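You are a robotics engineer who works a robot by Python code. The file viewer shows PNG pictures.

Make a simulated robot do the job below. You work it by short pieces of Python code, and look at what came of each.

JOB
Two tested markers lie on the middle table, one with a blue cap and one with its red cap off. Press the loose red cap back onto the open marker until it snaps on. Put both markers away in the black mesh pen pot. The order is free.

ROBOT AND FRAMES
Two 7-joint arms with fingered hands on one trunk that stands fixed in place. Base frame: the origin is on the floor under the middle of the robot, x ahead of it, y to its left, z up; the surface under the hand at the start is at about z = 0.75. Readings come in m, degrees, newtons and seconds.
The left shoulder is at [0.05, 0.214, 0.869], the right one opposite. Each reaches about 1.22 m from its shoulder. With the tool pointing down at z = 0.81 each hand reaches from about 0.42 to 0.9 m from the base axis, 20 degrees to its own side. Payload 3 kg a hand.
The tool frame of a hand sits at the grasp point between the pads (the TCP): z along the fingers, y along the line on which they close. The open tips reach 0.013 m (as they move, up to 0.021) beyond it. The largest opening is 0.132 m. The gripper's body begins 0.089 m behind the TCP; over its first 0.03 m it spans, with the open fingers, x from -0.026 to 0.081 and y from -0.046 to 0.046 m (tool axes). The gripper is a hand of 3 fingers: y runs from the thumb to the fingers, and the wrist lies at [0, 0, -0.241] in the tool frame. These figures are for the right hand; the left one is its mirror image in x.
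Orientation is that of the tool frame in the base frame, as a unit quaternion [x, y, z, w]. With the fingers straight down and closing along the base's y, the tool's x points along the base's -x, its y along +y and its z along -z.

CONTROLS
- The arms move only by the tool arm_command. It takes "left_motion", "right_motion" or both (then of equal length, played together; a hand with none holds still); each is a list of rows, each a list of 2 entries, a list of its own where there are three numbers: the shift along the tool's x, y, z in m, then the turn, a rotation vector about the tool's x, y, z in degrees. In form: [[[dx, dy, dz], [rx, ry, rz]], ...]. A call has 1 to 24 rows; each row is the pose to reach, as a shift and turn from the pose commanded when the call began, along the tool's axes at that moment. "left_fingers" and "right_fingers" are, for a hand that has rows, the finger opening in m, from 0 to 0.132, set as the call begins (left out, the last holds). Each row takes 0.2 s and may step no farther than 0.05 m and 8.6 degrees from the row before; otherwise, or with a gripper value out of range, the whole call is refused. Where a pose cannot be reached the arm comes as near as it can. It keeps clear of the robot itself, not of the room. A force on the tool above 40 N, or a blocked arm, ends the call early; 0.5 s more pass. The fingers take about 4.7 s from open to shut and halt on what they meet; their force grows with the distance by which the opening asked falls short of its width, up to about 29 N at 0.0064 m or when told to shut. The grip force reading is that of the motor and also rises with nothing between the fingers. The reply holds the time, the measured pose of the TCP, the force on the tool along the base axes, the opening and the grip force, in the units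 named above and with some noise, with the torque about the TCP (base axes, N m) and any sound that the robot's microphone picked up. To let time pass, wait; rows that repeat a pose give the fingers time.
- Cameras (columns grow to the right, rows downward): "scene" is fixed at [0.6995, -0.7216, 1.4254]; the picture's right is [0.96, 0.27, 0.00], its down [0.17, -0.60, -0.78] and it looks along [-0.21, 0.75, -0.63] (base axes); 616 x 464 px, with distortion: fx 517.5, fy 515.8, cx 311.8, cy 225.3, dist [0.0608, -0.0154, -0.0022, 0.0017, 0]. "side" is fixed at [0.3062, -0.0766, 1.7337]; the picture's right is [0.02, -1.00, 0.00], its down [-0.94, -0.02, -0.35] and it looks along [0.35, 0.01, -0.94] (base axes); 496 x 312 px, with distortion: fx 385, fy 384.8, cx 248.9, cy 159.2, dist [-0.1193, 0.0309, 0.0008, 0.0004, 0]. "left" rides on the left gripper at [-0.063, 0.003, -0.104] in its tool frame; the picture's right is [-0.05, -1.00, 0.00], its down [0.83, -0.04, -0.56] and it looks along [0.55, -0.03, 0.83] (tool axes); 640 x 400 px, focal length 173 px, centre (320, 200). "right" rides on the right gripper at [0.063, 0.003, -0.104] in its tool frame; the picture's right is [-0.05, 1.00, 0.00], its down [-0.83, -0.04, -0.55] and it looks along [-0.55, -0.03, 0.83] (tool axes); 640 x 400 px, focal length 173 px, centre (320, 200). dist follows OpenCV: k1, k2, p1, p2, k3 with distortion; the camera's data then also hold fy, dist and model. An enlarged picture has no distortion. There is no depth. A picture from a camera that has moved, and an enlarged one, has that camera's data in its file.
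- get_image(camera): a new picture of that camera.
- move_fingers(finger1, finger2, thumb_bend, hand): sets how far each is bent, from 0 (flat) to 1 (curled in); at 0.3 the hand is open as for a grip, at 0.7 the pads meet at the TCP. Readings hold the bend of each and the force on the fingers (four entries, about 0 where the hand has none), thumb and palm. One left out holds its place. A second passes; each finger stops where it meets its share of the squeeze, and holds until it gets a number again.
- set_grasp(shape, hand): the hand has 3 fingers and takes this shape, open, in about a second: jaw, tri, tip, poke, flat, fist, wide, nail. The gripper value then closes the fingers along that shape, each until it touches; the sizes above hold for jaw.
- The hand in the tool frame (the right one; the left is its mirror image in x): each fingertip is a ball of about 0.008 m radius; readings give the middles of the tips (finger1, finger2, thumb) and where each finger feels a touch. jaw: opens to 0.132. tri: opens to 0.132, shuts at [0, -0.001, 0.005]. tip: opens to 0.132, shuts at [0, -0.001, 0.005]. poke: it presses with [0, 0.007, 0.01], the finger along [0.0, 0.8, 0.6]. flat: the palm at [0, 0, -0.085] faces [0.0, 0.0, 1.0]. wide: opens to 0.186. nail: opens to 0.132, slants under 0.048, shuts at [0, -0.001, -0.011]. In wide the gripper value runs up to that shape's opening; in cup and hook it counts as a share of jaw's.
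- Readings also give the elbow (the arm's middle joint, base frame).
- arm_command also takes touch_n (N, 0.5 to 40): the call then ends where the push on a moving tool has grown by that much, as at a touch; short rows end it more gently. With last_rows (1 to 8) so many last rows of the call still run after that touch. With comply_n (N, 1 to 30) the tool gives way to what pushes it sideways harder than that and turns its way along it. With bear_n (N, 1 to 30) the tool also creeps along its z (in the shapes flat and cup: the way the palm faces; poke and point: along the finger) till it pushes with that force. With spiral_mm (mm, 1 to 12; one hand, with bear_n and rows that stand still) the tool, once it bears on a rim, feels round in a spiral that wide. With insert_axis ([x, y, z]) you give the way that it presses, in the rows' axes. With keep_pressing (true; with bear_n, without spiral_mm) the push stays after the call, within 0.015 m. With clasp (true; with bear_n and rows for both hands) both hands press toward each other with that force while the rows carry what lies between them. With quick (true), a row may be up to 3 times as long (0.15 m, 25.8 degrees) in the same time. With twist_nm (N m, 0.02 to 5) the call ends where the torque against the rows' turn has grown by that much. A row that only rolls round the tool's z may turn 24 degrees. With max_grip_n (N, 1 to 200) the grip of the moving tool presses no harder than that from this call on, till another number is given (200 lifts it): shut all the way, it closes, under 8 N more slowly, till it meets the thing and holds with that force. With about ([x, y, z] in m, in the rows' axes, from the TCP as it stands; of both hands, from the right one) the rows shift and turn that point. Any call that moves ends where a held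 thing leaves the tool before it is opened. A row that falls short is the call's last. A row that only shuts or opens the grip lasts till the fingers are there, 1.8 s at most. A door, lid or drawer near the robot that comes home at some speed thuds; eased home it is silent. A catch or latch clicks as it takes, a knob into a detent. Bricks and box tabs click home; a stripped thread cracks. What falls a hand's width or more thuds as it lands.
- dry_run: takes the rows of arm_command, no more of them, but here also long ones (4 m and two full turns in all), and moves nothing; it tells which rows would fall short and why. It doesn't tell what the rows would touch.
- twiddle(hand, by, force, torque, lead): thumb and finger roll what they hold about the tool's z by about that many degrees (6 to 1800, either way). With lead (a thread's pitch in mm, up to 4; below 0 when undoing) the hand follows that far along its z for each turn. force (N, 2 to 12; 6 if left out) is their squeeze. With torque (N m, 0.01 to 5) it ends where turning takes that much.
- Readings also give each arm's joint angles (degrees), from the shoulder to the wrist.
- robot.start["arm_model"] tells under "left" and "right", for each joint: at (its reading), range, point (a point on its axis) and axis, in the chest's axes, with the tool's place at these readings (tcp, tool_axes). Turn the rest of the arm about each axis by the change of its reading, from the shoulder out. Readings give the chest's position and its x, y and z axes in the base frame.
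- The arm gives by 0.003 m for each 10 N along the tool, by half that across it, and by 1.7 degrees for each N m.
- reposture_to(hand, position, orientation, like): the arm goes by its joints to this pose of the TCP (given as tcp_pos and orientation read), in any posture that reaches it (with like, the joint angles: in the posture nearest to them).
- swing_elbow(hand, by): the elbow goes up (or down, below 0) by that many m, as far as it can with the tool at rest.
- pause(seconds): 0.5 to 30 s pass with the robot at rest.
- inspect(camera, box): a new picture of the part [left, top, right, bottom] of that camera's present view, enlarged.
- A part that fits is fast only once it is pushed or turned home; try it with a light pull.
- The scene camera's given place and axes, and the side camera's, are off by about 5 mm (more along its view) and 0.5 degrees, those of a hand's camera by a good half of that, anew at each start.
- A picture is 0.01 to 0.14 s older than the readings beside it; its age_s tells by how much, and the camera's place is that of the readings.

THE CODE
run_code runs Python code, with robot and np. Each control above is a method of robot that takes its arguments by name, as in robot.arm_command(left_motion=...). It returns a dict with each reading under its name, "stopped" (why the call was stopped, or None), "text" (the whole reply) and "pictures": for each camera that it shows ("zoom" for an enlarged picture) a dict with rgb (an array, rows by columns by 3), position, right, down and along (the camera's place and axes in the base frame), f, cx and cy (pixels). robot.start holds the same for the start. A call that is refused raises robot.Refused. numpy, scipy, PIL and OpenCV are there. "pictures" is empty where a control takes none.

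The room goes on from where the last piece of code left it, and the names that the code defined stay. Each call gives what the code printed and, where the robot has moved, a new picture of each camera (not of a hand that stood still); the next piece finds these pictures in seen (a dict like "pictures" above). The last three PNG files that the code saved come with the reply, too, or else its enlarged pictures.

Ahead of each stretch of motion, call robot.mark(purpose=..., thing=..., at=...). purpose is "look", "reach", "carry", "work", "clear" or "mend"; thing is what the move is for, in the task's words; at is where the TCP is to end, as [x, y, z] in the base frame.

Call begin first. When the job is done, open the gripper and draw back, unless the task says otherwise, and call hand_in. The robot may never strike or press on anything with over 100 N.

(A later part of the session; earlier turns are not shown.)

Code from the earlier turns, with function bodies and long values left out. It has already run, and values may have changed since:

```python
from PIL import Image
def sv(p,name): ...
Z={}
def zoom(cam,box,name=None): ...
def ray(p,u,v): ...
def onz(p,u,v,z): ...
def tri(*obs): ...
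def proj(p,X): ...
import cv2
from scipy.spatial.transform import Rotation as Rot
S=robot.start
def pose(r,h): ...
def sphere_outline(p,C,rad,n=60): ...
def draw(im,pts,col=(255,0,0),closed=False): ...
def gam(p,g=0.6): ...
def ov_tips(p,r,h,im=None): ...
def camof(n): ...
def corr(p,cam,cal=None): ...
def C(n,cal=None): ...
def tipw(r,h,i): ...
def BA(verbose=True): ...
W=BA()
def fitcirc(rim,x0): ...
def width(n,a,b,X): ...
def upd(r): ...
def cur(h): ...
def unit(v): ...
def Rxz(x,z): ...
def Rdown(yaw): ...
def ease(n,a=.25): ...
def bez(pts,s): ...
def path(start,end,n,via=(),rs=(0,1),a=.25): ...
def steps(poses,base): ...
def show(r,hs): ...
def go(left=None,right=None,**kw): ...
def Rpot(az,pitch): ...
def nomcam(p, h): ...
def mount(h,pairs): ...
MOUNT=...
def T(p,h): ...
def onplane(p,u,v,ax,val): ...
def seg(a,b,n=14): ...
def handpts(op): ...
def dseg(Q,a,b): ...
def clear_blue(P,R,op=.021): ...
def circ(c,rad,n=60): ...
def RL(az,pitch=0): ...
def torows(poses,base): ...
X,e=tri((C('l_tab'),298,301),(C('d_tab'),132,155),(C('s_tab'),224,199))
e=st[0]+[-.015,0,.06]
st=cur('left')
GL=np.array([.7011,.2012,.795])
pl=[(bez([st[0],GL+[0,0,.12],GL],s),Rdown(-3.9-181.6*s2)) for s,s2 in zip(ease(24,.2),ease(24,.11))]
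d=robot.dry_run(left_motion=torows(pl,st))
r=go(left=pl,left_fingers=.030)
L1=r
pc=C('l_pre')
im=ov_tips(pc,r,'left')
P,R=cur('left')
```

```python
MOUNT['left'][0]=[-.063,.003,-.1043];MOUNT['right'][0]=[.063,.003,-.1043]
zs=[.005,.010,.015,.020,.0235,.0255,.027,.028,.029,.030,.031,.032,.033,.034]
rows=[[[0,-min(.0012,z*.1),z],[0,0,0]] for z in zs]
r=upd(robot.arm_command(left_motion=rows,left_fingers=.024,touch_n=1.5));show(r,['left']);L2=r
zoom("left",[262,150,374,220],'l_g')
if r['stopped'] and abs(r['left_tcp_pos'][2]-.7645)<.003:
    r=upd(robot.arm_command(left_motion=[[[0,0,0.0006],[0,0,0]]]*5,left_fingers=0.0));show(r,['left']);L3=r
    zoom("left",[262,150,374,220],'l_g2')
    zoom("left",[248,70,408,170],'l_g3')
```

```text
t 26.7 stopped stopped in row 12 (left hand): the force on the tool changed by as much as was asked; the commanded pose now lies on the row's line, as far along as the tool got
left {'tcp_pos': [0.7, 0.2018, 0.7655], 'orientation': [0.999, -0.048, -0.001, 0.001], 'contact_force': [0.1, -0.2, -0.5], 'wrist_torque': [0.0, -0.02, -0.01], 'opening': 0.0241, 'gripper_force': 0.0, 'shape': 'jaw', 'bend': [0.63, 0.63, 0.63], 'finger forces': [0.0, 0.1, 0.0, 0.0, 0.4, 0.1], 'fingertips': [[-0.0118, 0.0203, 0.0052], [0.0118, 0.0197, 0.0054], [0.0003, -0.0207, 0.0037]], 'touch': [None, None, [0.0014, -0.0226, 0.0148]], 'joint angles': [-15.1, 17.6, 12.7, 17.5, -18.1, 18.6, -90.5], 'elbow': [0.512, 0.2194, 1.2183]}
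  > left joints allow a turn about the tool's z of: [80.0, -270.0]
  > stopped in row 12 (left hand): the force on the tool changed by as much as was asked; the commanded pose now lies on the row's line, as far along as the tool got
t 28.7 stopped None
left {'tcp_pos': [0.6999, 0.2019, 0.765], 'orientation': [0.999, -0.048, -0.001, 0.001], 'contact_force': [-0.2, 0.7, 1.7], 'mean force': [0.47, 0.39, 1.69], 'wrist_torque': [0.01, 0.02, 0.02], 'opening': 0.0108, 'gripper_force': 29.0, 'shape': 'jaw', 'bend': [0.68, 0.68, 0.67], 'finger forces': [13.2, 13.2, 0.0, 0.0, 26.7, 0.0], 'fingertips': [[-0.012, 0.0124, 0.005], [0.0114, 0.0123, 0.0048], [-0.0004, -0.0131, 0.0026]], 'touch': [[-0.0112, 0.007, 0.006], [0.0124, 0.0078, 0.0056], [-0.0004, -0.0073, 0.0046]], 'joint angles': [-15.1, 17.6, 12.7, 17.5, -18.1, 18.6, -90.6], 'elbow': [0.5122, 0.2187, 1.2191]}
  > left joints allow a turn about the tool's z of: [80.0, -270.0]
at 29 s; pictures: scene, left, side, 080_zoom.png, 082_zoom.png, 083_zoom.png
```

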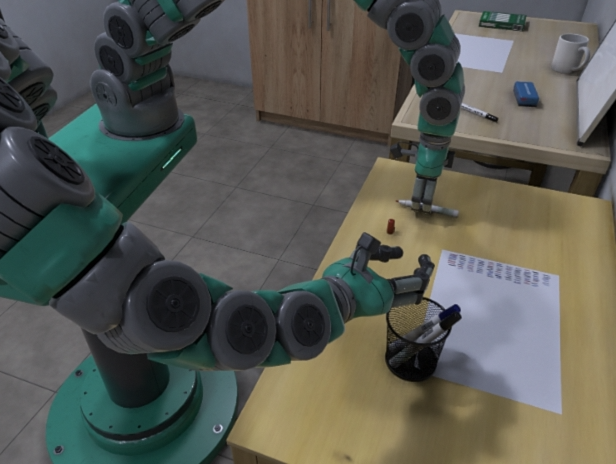

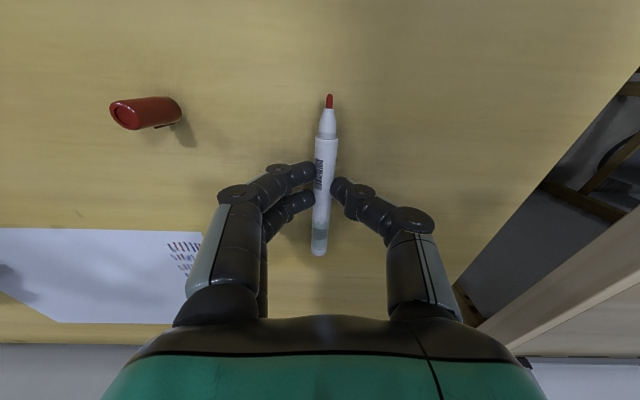

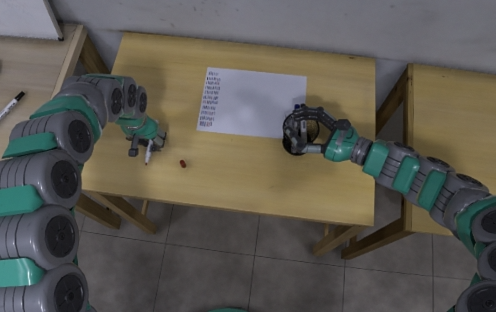

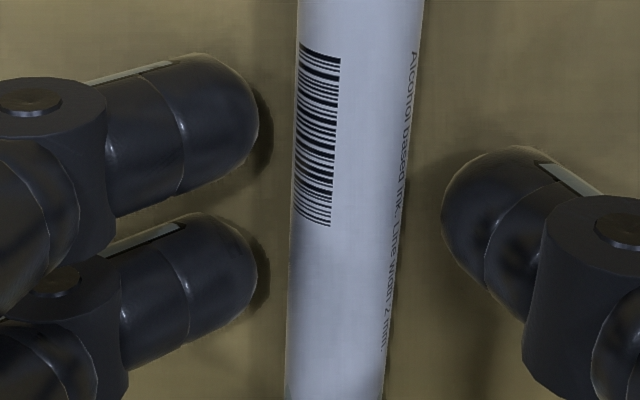

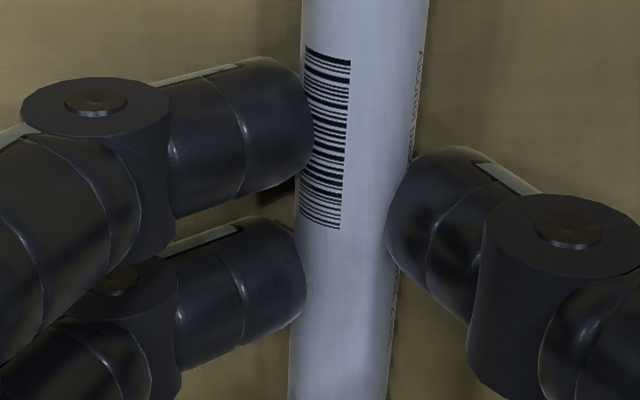

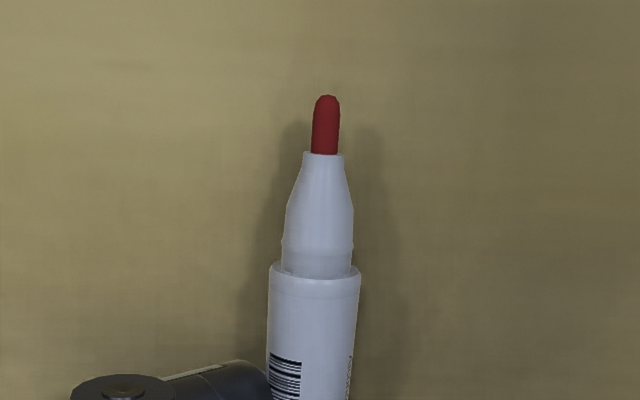

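```python
zoom("left",[96,78,208,148],'l_cap3')
def Wc(n,h,r):
    q=T(n,h);P,R=pose(r,h);q['position']=P+R@q['position']
    for k in('right','down','along'): q[k]=R@q[k]
    return q
print(onz(Wc('l_cap2','left',L1),189,206,.7815),onz(C('l_cap2'),189,206,.7815),W['captop'])
CAPXY=np.array([.6440,.1060])
RC=Rdown(18);PC=np.r_[CAPXY,.805]-RC[:,1]*.0025
sl,sr=cur('left'),cur('right')
HL=np.array([.71,.21,.885]);n=24
pl=path(sl,(HL,RL(-55)),n,via=[sl[0]+[0,0,.09]],rs=(.07,.95),a=.15)
pr=path(sr,(PC,RC),n,via=[(.66,-.05,.94),PC+[0,0,.09]],rs=(0,.93),a=.15)
print(steps(pl,sl),steps(pr,sr))
for (P,R),(Q,U) in zip(pl,pr):
    a=seg(P,P-R[:,2]*.3,20);print('L end',P+R@[.072,0,.007],'L wrist',a[-4],'R',Q,'gap',dseg(a,Q,Q-U[:,2]*.3).min().round(3))
print(robot.dry_run(left_motion=torows(pl,sl),right_motion=torows(pr,sr))['text'])
up=[(PC-[0,0,.03],RC),(PC+[0,0,.15],RC),(HL+RL(-55)[:,2]*.007+[0,0,.11],RC),(HL+RL(-55)[:,2]*.007+[0,0,.062],RC)]
print(robot.dry_run(left_motion=torows(pl[1::2]+[pl[-1]]*4,sl),right_motion=torows(pr[1::2]+up,sr))['text'])
```

```text
[0.6423 0.1059 0.7815] [0.6406 0.1053 0.7815] [0.6445 0.106  0.7821]
(np.float64(0.007946151318728863), np.float64(7.8881924550648055)) (np.float64(0.01856299837954027), np.float64(7.555937018735614))
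L end [0.7716 0.195  0.7598] L wrist [0.7004 0.2024 1.0195] R [ 0.6898 -0.1672  0.9319] gap 0.37
L end [0.7716 0.195  0.764 ] L wrist [0.7004 0.2024 1.0238] R [ 0.6877 -0.1585  0.9324] gap 0.361
L end [0.7716 0.1952 0.7703] L wrist [0.7009 0.2032 1.0302] R [ 0.6844 -0.1447  0.9327] gap 0.348
L end [0.7716 0.2011 0.775 ] L wrist [0.7127 0.2258 1.0367] R [ 0.6805 -0.1269  0.9324] gap 0.342
L end [0.7709 0.2067 0.7789] L wrist [0.7223 0.2494 1.0405] R [ 0.6767 -0.1088  0.9315] gap 0.333
L end [0.7696 0.2119 0.7822] L wrist [0.7296 0.2734 1.0414] R [ 0.6732 -0.0906  0.9298] gap 0.319
L end [0.7677 0.2166 0.7849] L wrist [0.7343 0.2973 1.0397] R [ 0.6698 -0.0726  0.9274] gap 0.301
L end [0.7651 0.2206 0.787 ] L wrist [0.7363 0.3207 1.0355] R [ 0.6667 -0.0548  0.9243] gap 0.282
L end [0.7621 0.224  0.7888] L wrist [0.7357 0.343  1.029 ] R [ 0.6637 -0.0373  0.9206] gap 0.262
L end [0.7586 0.2267 0.7902] L wrist [0.7324 0.364  1.0205] R [ 0.661  -0.0203  0.9161] gap 0.244
L end [0.7547 0.2285 0.7914] L wrist [0.7265 0.3831 1.0102] R [ 0.6585 -0.0039  0.911 ] gap 0.225
L end [0.7504 0.2296 0.7924] L wrist [0.7181 0.4001 0.9985] R [0.6562 0.0118 0.9051] gap 0.208
L end [0.746  0.2298 0.7934] L wrist [0.7075 0.4145 0.9857] R [0.6541 0.0267 0.8987] gap 0.192
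L end [0.7414 0.2292 0.7944] L wrist [0.6947 0.4263 0.9721] R [0.6523 0.0407 0.8915] gap 0.177
L end [0.7368 0.2278 0.7956] L wrist [0.6801 0.4351 0.9581] R [0.6506 0.0535 0.8837] gap 0.163
L end [0.7323 0.2257 0.7969] L wrist [0.664  0.4408 0.9441] R [0.6491 0.0652 0.8752] gap 0.152
L end [0.728  0.2228 0.7985] L wrist [0.6466 0.4432 0.9304] R [0.6479 0.0756 0.8661] gap 0.143
L end [0.7239 0.2193 0.8004] L wrist [0.6283 0.4425 0.9173] R [0.6469 0.0845 0.8563] gap 0.137
L end [0.7201 0.2152 0.8027] L wrist [0.6095 0.4385 0.9052] R [0.646  0.0919 0.8459] gap 0.133
L end [0.7168 0.2106 0.8054] L wrist [0.5906 0.4313 0.8944] R [0.6454 0.0975 0.8349] gap 0.128
L end [0.7141 0.2057 0.8084] L wrist [0.5721 0.4214 0.8853] R [0.645  0.1014 0.8234] gap 0.125
L end [0.7133 0.2037 0.8109] L wrist [0.5644 0.4164 0.8829] R [0.6448 0.1031 0.814 ] gap 0.124
L end [0.7138 0.2041 0.8124] L wrist [0.5649 0.4168 0.8844] R [0.6448 0.1036 0.8078] gap 0.125
L end [0.714  0.2043 0.813 ] L wrist [0.5651 0.4169 0.885 ] R [0.6448 0.1036 0.805 ] gap 0.125
every row is in reach
left fingertips at the last pose, as now bent (base frame): [[0.723, 0.213, 0.896], [0.723, 0.213, 0.872], [0.701, 0.2, 0.884]]
right fingertips at the last pose, as now bent (base frame): [[0.628, 0.119, 0.799], [0.651, 0.126, 0.799], [0.652, 0.083, 0.8]]
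right hand would fall short: row 15, 16 (row 15: joint 6 at its end (1 is at the shoulder); short by 0.032 m and 0.0 degrees; no clear posture reaches the last pose from here)
left fingertips at the last pose, as now bent (base frame): [[0.723, 0.213, 0.896], [0.723, 0.213, 0.872], [0.701, 0.2, 0.884]]
right fingertips at the last pose, as now bent (base frame): [[0.697, 0.219, 0.941], [0.72, 0.227, 0.941], [0.721, 0.184, 0.942]]
at 29 s; pictures: scene, side, 085_zoom.png
```

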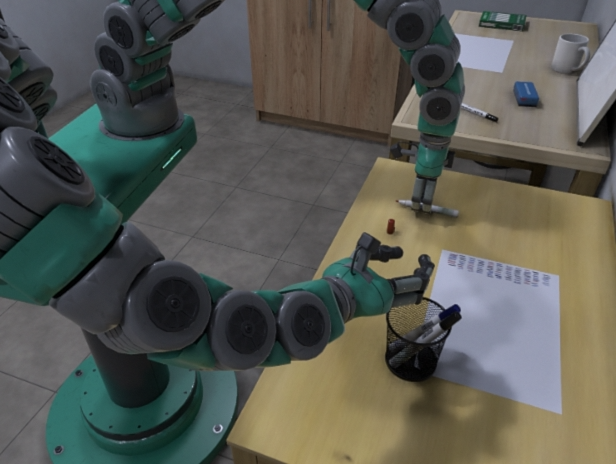

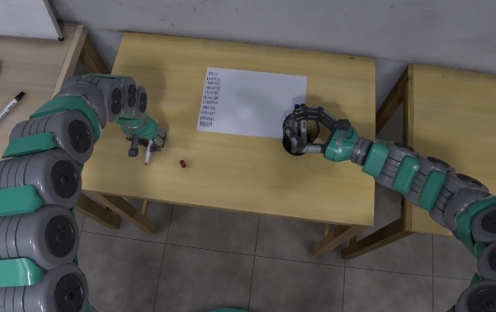

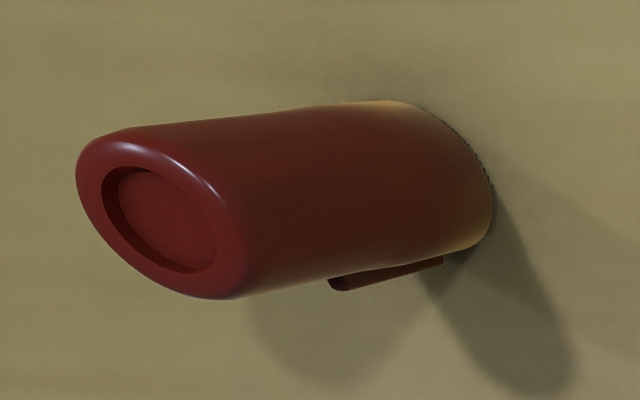

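```python
MEET=np.array([.645,.095]);RLh=RL(-55)
HM=np.r_[MEET,.875]-RLh[:,2]*.007
up=[(PC-[0,0,.03],RC),(np.r_[MEET,.975],RC),(np.r_[MEET,.925],RC),(np.r_[MEET,.875],RC)]
lup=[pl[-1],(HM,RLh),(HM,RLh),(HM-[0,0,.05],RLh)]
d=robot.dry_run(left_motion=torows(pl[1::2]+lup,sl),right_motion=torows(pr[1::2]+up,sr))['text'];print(d)
assert 'every row' in d
robot.mark(purpose="reach",thing="red cap",at=[round(PC[0],4),round(PC[1],4),.774])
r=go(left=pl,right=pr,right_fingers=.027);B1=r
zoom("right",[266,130,378,220],'r_c1')
zoom("scene",[355,175,435,245],'s_c1')
zoom("left",[248,70,408,170],'l_c1')
for i,n in enumerate(['r_c1','s_c1']):
    pc=C(n) if n[0]!='r' else Wc(n,'right',r);im=ov_tips(pc,r,'right')
    draw(im,[proj(pc,q) for q in circ(np.r_[CAPXY,.7815],.0066)],(0,255,0))
    draw(im,[proj(pc,q) for q in circ(np.r_[CAPXY,.750],.0076)],(0,255,0))
    Image.fromarray(im).save(f'o{i}.png')
sv(Z['l_c1'],'o2.png')
```

```text
every row is in reach
left fingertips at the last pose, as now bent (base frame): [[0.654, 0.104, 0.836], [0.654, 0.104, 0.812], [0.632, 0.091, 0.824]]
right fingertips at the last pose, as now bent (base frame): [[0.628, 0.11, 0.869], [0.651, 0.117, 0.869], [0.652, 0.075, 0.87]]
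t 34.0 stopped None
left {'tcp_pos': [0.7088, 0.2104, 0.8837], 'orientation': [0.328, 0.626, -0.328, 0.627], 'contact_force': [0.1, 0.5, 0.1], 'wrist_torque': [-0.03, 0.04, 0.01], 'opening': 0.0109, 'gripper_force': 29.1, 'shape': 'jaw', 'bend': [0.68, 0.68, 0.67], 'finger forces': [13.2, 13.3, 0.0, 0.1, 26.5, 0.0], 'fingertips': [[-0.012, 0.0124, 0.005], [0.0114, 0.0123, 0.0048], [-0.0004, -0.0131, 0.0026]], 'touch': [[-0.0112, 0.007, 0.0058], [0.0119, 0.0071, 0.006], [-0.0005, -0.0068, 0.0049]], 'joint angles': [6.1, 19.7, 28.9, 23.0, 57.8, 24.9, -64.0], 'elbow': [0.4005, 0.4814, 1.0857]}
right {'tcp_pos': [0.6465, 0.1032, 0.8041], 'orientation': [-0.155, 0.988, 0.001, 0.0], 'contact_force': [0.3, 0.3, -1.0], 'wrist_torque': [-0.01, -0.01, 0.02], 'opening': 0.0268, 'gripper_force': 0.1, 'shape': 'jaw', 'bend': [0.62, 0.62, 0.62], 'finger forces': [0.1, 0.1, 0.1, 0.0, 0.0, 0.1], 'fingertips': [[0.0118, 0.0215, 0.0054], [-0.0121, 0.0226, 0.0047], [0.0001, -0.0238, 0.0044]], 'joint angles': [-10.5, 17.8, -14.1, 14.7, 18.2, 21.8, -81.8], 'elbow': [0.459, 0.0132, 1.2294]}
  > left joints allow a turn about the tool's z of: [110.0, -240.0]
  > right joints allow a turn about the tool's z of: [250.0, -90.0]
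at 34 s; pictures: scene, right, left, side, o0.png, o1.png, o2.png
```

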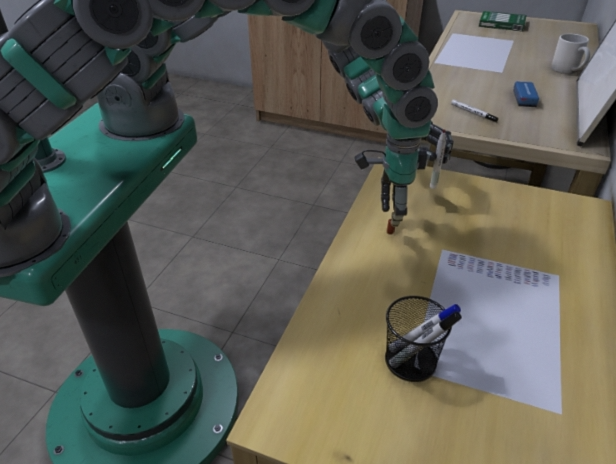

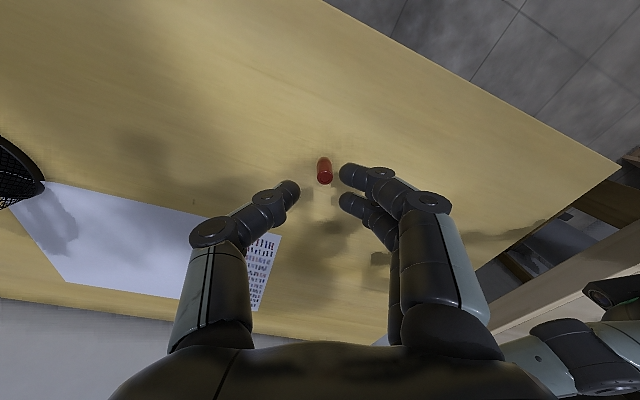

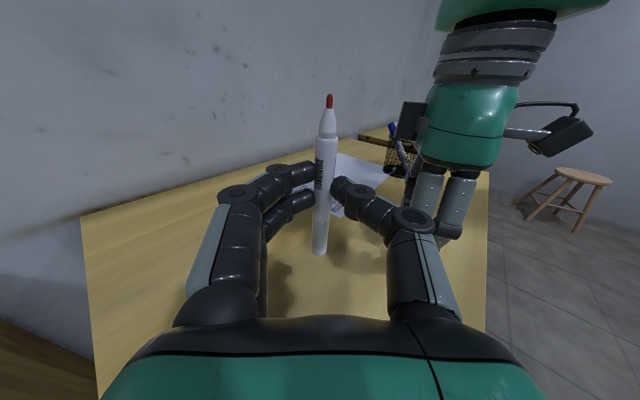

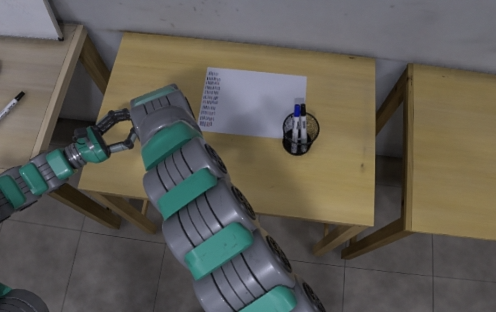

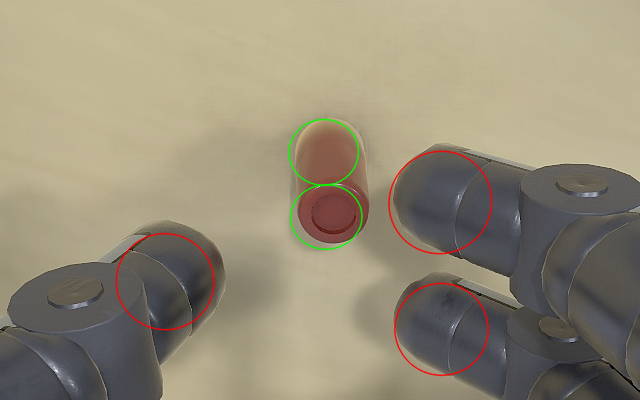

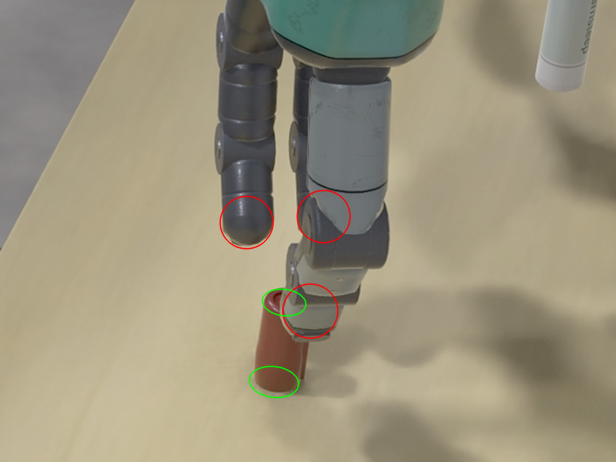

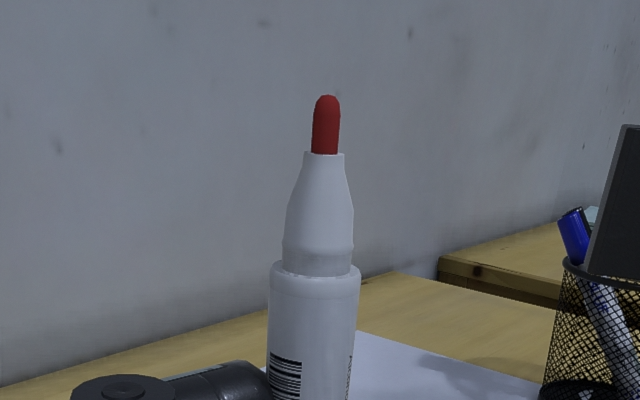

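```python
P,R=cur('right');pt=T('r_c1','right')
a=onplane(pt,334,214,2,P[2]-.7815);b=onplane(pt,330,151,2,P[2]-.750);print(a,b)
c=(a+b)/2
dx,dy=c[0],c[1]-.0026;print(dx,dy)
rows=[[[dx*min(1,2*s),dy*min(1,2*s),.031*s],[0,0,0]] for s in ease(6,.4)]
r=upd(robot.arm_command(right_motion=rows,right_fingers=.019));show(r,['right']);B2=r
zoom("right",[266,145,378,215],'r_c2')
zoom("scene",[365,200,425,245],'s_c2')
Image.fromarray(cv2.resize(gam(Z['r_c2']),None,fx=2,fy=2,interpolation=cv2.INTER_CUBIC)).save('o0.png')
Image.fromarray(gam(Z['s_c2'])).save('o1.png')
```

```text
[0.0021 0.0049 0.0226] [0.0019 0.0048 0.0541]
0.002000750081904444 0.0022845296378098227
t 35.5 stopped None
right {'tcp_pos': [0.6432, 0.105, 0.7741], 'orientation': [-0.155, 0.988, 0.001, 0.0], 'contact_force': [-0.1, 0.7, 1.1], 'wrist_torque': [0.02, -0.02, -0.03], 'opening': 0.019, 'gripper_force': 0.0, 'shape': 'jaw', 'bend': [0.64, 0.64, 0.64], 'finger forces': [0.1, 0.1, 0.0, 0.1, 0.1, 0.0], 'fingertips': [[0.0118, 0.0174, 0.0055], [-0.012, 0.0168, 0.0052], [0.0, -0.0187, 0.0041]], 'joint angles': [-10.7, 18.5, -14.4, 15.1, 18.3, 20.6, -81.5], 'elbow': [0.4642, 0.0167, 1.2127]}
  > right joints allow a turn about the tool's z of: [250.0, -90.0]
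at 36 s; pictures: scene, right, left, side, o0.png, o1.png
```

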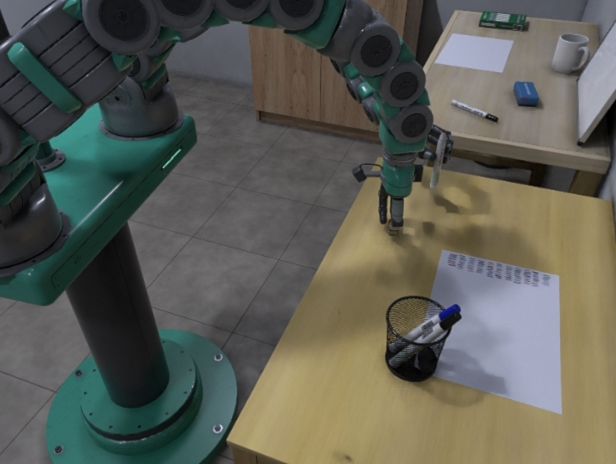

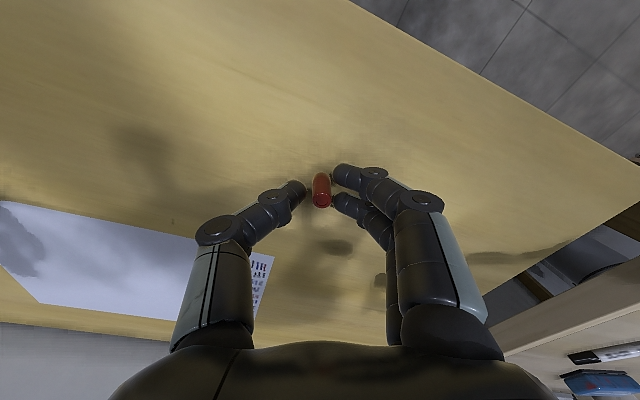

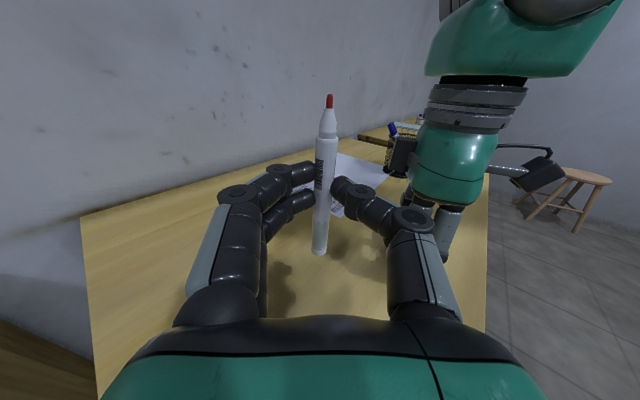

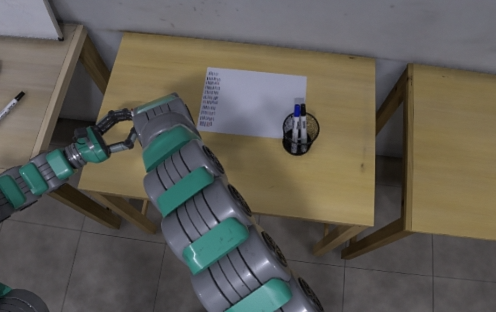

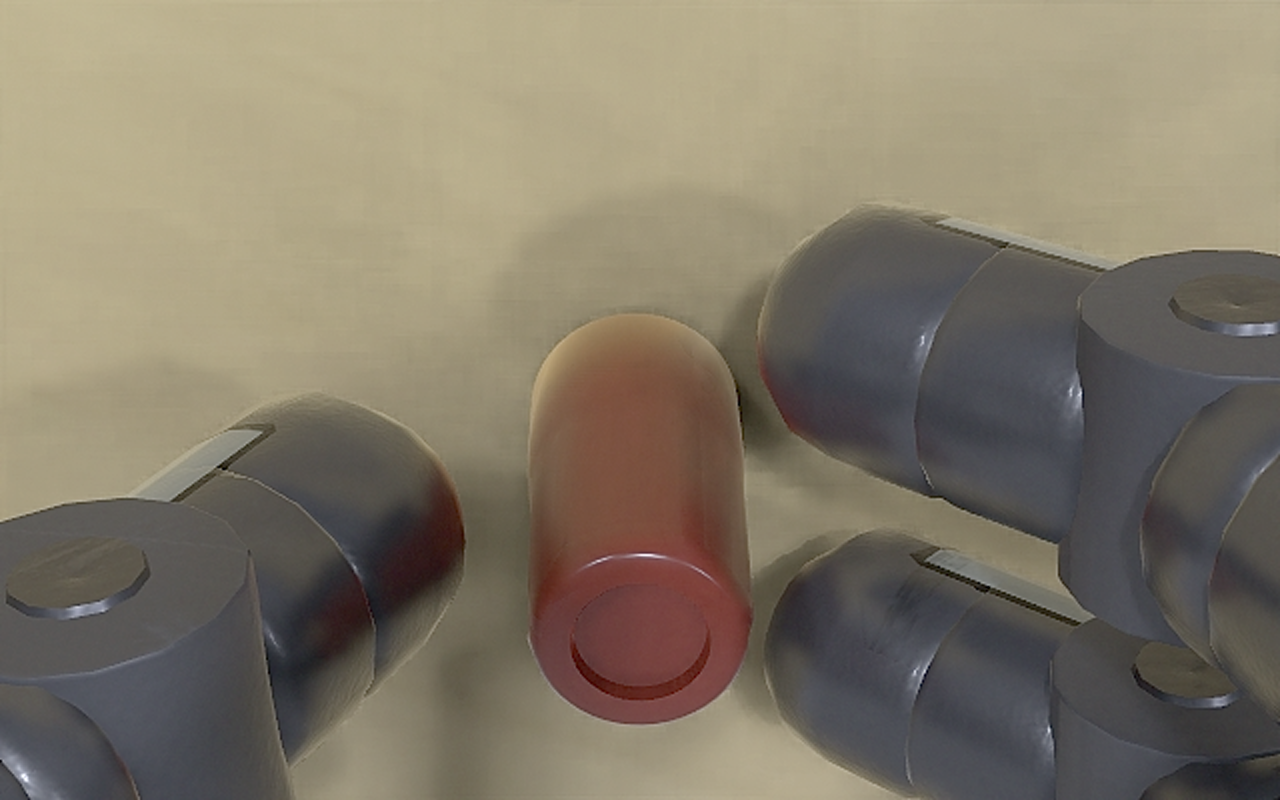

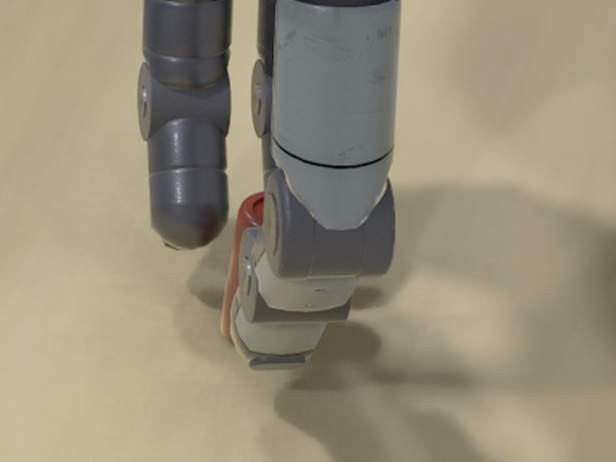

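```python
pt=T('r_c2','right')
for zt in (-.0074,-.0084): print('top',onplane(pt,320.3,320.5,2,zt),'base',onplane(pt,318,209,2,zt+.0315))
print('tips',onplane(pt,758/2,340/2,2,.0058),onplane(pt,764/2,650/2,2,.0058),onplane(pt,465/2,540/2,2,.0048))
for zt in(-.008,):
    print('top dia',np.linalg.norm(onplane(pt,528/2,630/2,2,zt+.001)-onplane(pt,752/2,620/2,2,zt+.001)),'base dia',np.linalg.norm(onplane(pt,531/2,420/2,2,zt+.0315)-onplane(pt,741/2,410/2,2,zt+.0315)))
```

```text
top [-0.0003  0.002  -0.0074] base [-0.0016  0.0019  0.0241]
top [ 0.0004  0.002  -0.0084] base [-0.0011  0.0019  0.0231]
tips [0.0128 0.0099 0.0058] [-0.0102  0.0101  0.0058] [ 0.     -0.0093  0.0048]
top dia 0.0133757149011431 base dia 0.01534600337666927
at 36 s; pictures: none, as the robot has not moved
```

```python
def redmask(p):
    a=p['rgb'].astype(float);return (a[...,0]-a[...,1])/(a[...,0]+a[...,1]+1)
from scipy.ndimage import map_coordinates
def profile(p,base,axis,hs):
    m=redmask(p);out=[]
    for h in hs:
        c=base+axis*h;s=unit(np.cross(axis,c-p['position']))
        ts=np.linspace(-.011,.011,221);uv=np.array([proj(p,c+s*t) for t in ts])
        v=map_coordinates(m,[uv[:,1],uv[:,0]],order=1);i=np.where(v>.17)[0]
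        out.append((h,ts[i[0]],ts[i[-1]],ts[i[-1]]-ts[i[0]]) if len(i) else (h,0,0,0))
    return np.array(out)*1000
hs=np.arange(.002,.031,.002)
print(np.hstack([profile(C('s_cap'),np.array([.6445,.106,.7506]),np.array([0,0,1.]),hs),profile(T('r_c2','right'),np.array([-.0005,.002,.0235]),np.array([0,0,-1.]),hs)]))
```

```text
[[ 2.  -8.5  6.4 14.9  2.  -6.8 11.  17.8]
 [ 4.  -8.5  6.7 15.2  4.  -7.  11.  18. ]
 [ 6.  -8.5  6.8 15.3  6.  -7.1  6.9 14. ]
 [ 8.  -8.5  6.9 15.4  8.  -6.7  6.9 13.6]
 [10.  -8.5  7.  15.5 10.  -6.6  6.7 13.3]
 [12.  -8.5  6.9 15.4 12.  -6.8  6.5 13.3]
 [14.  -8.5  6.7 15.2 14.  -7.1  6.4 13.5]
 [16.  -8.5  6.6 15.1 16.  -7.   6.4 13.4]
 [18.  -6.9  6.6 13.5 18.  -7.   6.4 13.4]
 [20.  -6.8  6.5 13.3 20.  -7.   6.4 13.4]
 [22.  -6.8  6.5 13.3 22.  -7.   6.8 13.8]
 [24.  -6.8  6.4 13.2 24.  -7.   6.7 13.7]
 [26.  -6.8  6.5 13.3 26.  -6.8  6.7 13.5]
 [28.  -6.7  6.4 13.1 28.  -6.8  6.8 13.6]
 [30.  -6.6  6.4 13.  30.  -6.7  6.5 13.2]]
at 36 s; pictures: none, as the robot has not moved
```

```python
robot.mark(purpose="reach",thing="red cap",at=[.6445,.104,.766])
rows=[[[-.001*min(1,1.5*s),-.0014*min(1,1.5*s),.0078*s],[0,0,0]] for s in (.4,.8,1)]
r=upd(robot.arm_command(right_motion=rows));show(r,['right']);B3=r
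zoom("right",[266,150,378,220],'r_c3')
zoom("scene",[365,205,425,250],'s_c3')
def big(n,f,k=2,g=.6): Image.fromarray(cv2.resize(gam(Z[n],g),None,fx=k,fy=k,interpolation=cv2.INTER_CUBIC)).save(f)
big('r_c3','o0.png');big('s_c3','o1.png',1)
```

```text
t 36.3 stopped None
right {'tcp_pos': [0.6425, 0.1035, 0.7662], 'orientation': [-0.155, 0.988, 0.001, 0.0], 'contact_force': [-1.1, -0.2, -0.8], 'wrist_torque': [0.01, -0.04, -0.01], 'opening': 0.019, 'gripper_force': 0.0, 'shape': 'jaw', 'bend': [0.64, 0.64, 0.64], 'finger forces': [0.0, 0.0, 0.0, 0.0, 0.0, 0.0], 'fingertips': [[0.0118, 0.0174, 0.0055], [-0.012, 0.0168, 0.0052], [0.0, -0.0187, 0.0041]], 'joint angles': [-10.6, 18.8, -14.5, 15.2, 18.1, 20.3, -81.5], 'elbow': [0.4669, 0.0167, 1.2059]}
  > right joints allow a turn about the tool's z of: [250.0, -90.0]
at 36 s; pictures: scene, right, left, side, o0.png, o1.png
```

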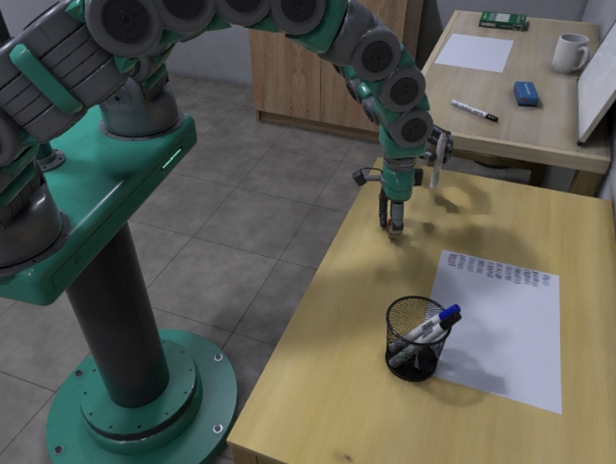

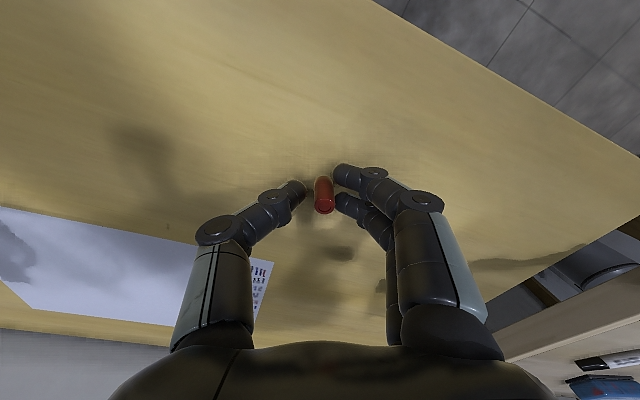

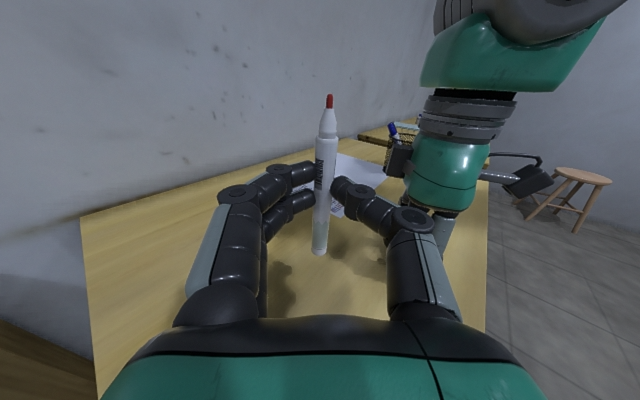

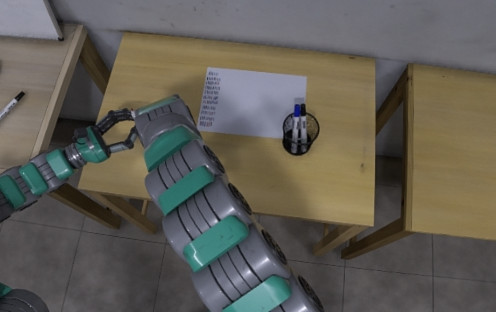

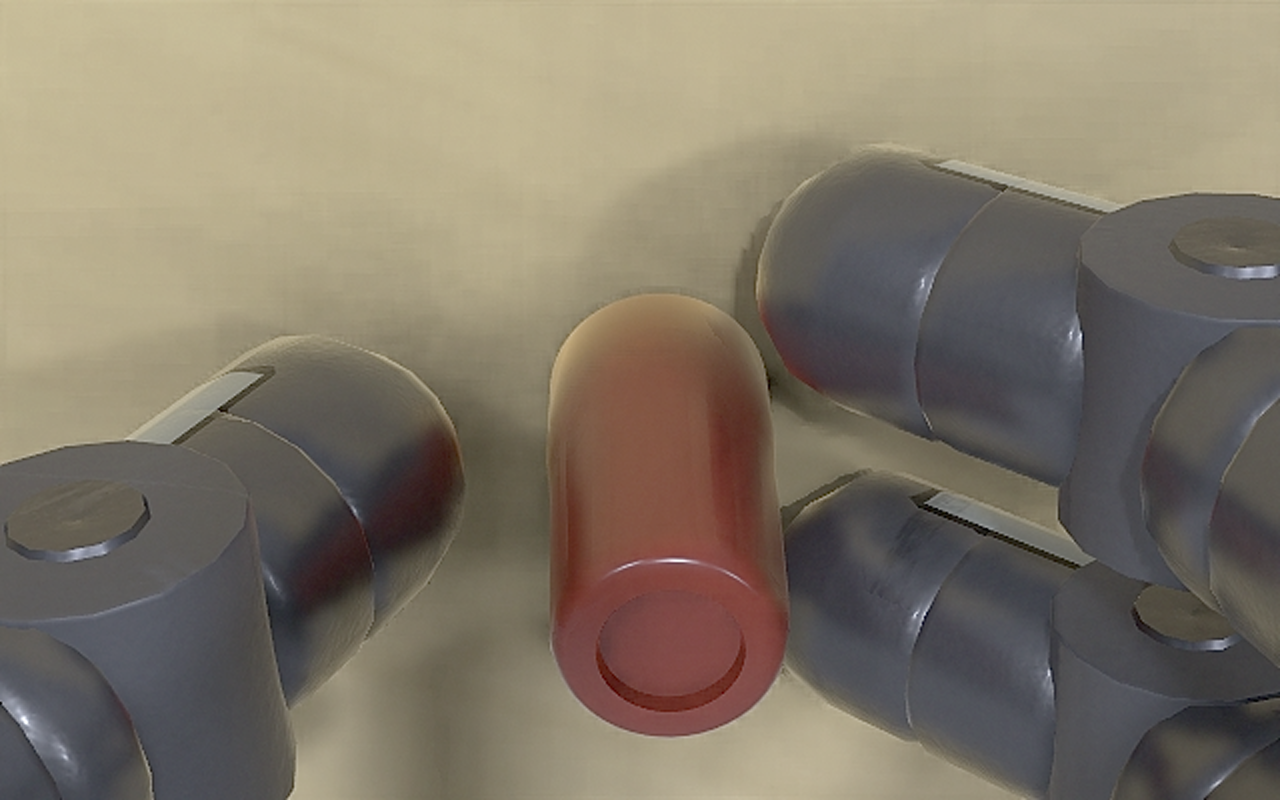

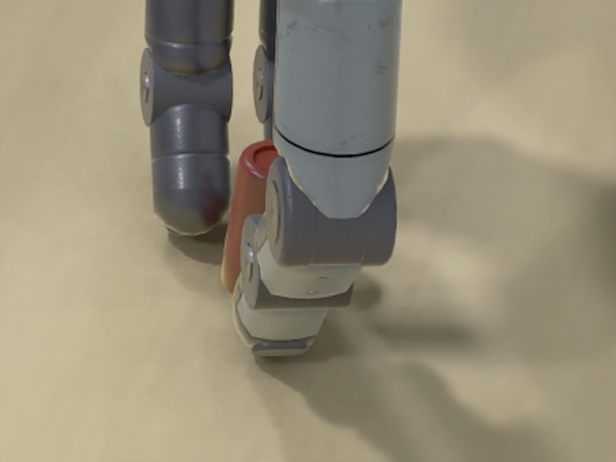

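```python
pt=T('r_c3','right');print('before top',onplane(pt,671/2,650/2,2,-.0157),'base',onplane(pt,660/2,400/2,2,.0158))
r=upd(robot.arm_command(right_motion=[[[0,0,0],[0,0,0]]],right_fingers=0.0,max_grip_n=18));show(r,['right']);B4=r
zoom("right",[266,150,378,220],'r_c4')
zoom("scene",[365,205,425,250],'s_c4')
big('r_c4','o0.png');big('s_c4','o1.png',1)
```

```text
before top [ 0.0008  0.0037 -0.0157] base [-0.0005  0.0036  0.0158]
t 37.8 stopped None
right {'tcp_pos': [0.6425, 0.1037, 0.7663], 'orientation': [-0.155, 0.988, 0.001, 0.0], 'contact_force': [0.3, -0.7, -0.3], 'mean force': [0.09, 0.1, 0.01], 'wrist_torque': [0.0, 0.04, 0.0], 'opening': 0.0037, 'gripper_force': 17.8, 'shape': 'jaw', 'bend': [0.72, 0.69, 0.69], 'finger forces': [8.6, 13.7, 0.0, 0.0, 14.4, 0.0], 'fingertips': [[0.0122, 0.004, 0.003], [-0.012, 0.0095, 0.0048], [-0.0007, -0.0071, 0.0032]], 'touch': [[0.006, 0.003, 0.0038], [-0.0079, 0.0067, 0.0049], [-0.0007, -0.0025, 0.0025]], 'joint angles': [-10.6, 18.8, -14.5, 15.2, 18.1, 20.3, -81.5], 'elbow': [0.4653, 0.0159, 1.2038]}
  > right joints allow a turn about the tool's z of: [250.0, -90.0]
at 38 s; pictures: scene, right, left, side, o0.png, o1.png
```

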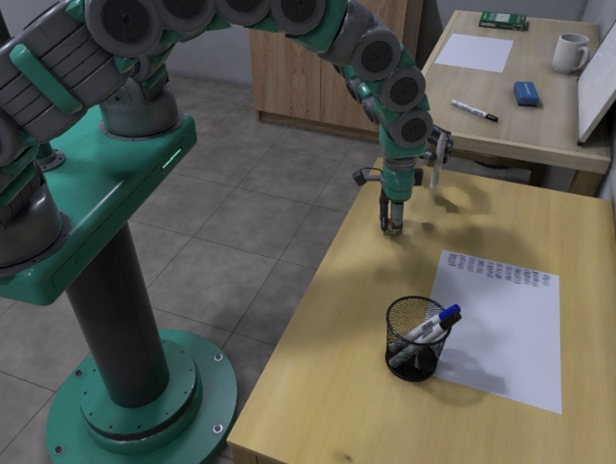

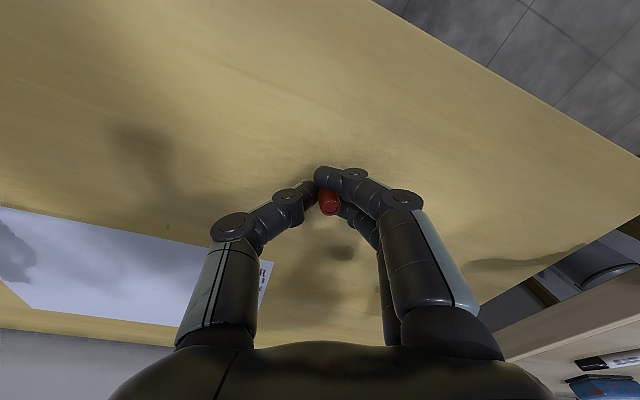

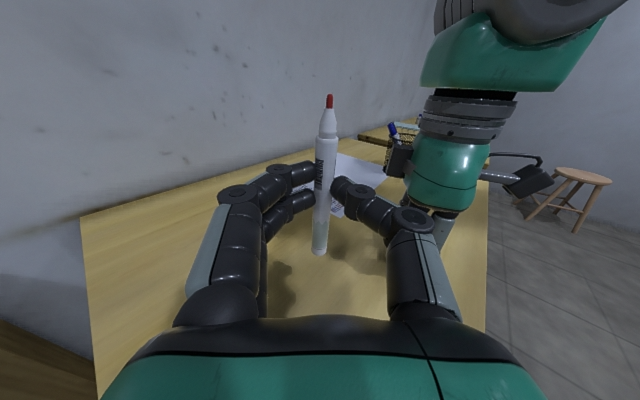

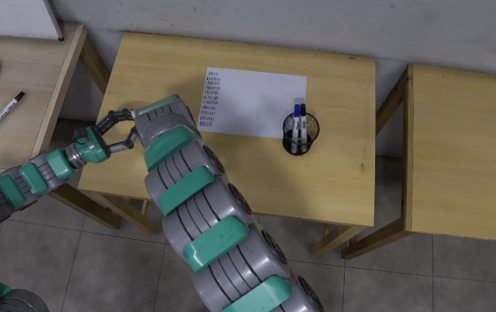

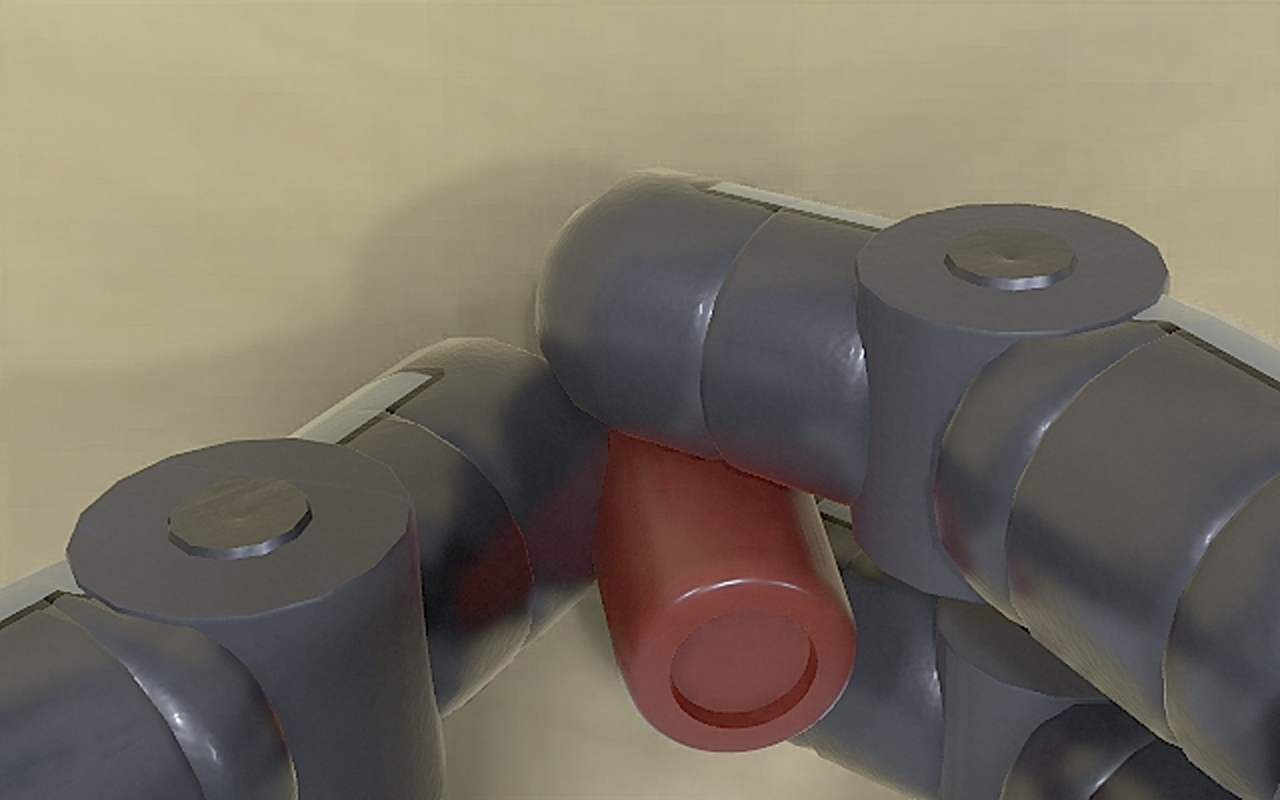

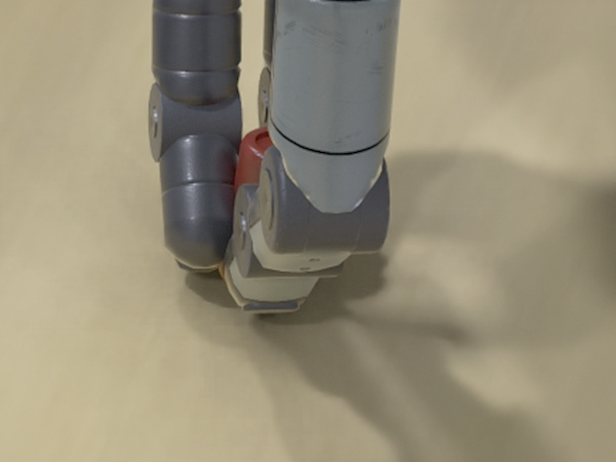

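```python
zoom("right",[304,180,352,220],'r_c4z')
print(Z['r_c4z']['rgb'].shape,Z['r_c4z']['f'])
def crop(n,box,k,g=.6):
    im=gam(Z[n],g)[box[1]:box[3],box[0]:box[2]]
    return cv2.resize(im,None,fx=k,fy=k,interpolation=cv2.INTER_CUBIC)
CAPH=.0315
PROF=np.array([[0,.0076],[.011,.0076],[.016,.0070],[.0302,.00665],[.0311,.0062],[.0315,.0055]])
def frame(ax):
    a=unit(np.cross(ax,[.3,.9,.1]));return a,np.cross(ax,a)
def ring(c,ax,r,n=48):
    a,b=frame(ax);return np.array([c+r*(a*np.cos(t)+b*np.sin(t)) for t in np.linspace(0,2*np.pi,n)])
def cap_lines(p,top,ax):
    # ax points from mouth to top
    m=top-ax*CAPH;L=[ring(top,ax,.00415),ring(m+ax*.0302,ax,.00665),ring(m,ax,.0076)]
    for sg in(1,-1):
        L.append(np.array([m+ax*h+sg*r*unit(np.cross(ax,m+ax*h-p['position'])) for h,r in PROF[:4]]))
    return [np.array([proj(p,q) for q in l]) for l in L]
def over(n,box,k,lines,g=.6):
    im=crop(n,box,k,g)
    for l in lines: draw(im,(l-np.array(box[:2])+.5)*k-.5,(0,255,0))
    return im
box=[250,130,450,390]
a=over('r_c3',box,3,cap_lines(T('r_c3','right'),np.array([.0008,.0037,-.0157]),np.array([0,0,-1.])))
top=onplane(T('r_c4','right'),743/2,669.5/2,2,-.016);print(top)
b=over('r_c4',box,3,cap_lines(T('r_c4','right'),top,unit([-.07,.12,-1])))
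Image.fromarray(np.hstack([a,b])).save('o0.png')
Image.fromarray(np.hstack([crop('s_c3',[180,110,340,340],3),crop('s_c4',[180,110,340,340],3)])).save('o1.png')
big('r_c4z','o2.png',2)
```

```text
(400, 640, 3) 1730.8
[-0.0006  0.0076 -0.016 ]
at 38 s; pictures: o0.png, o1.png, o2.png
```

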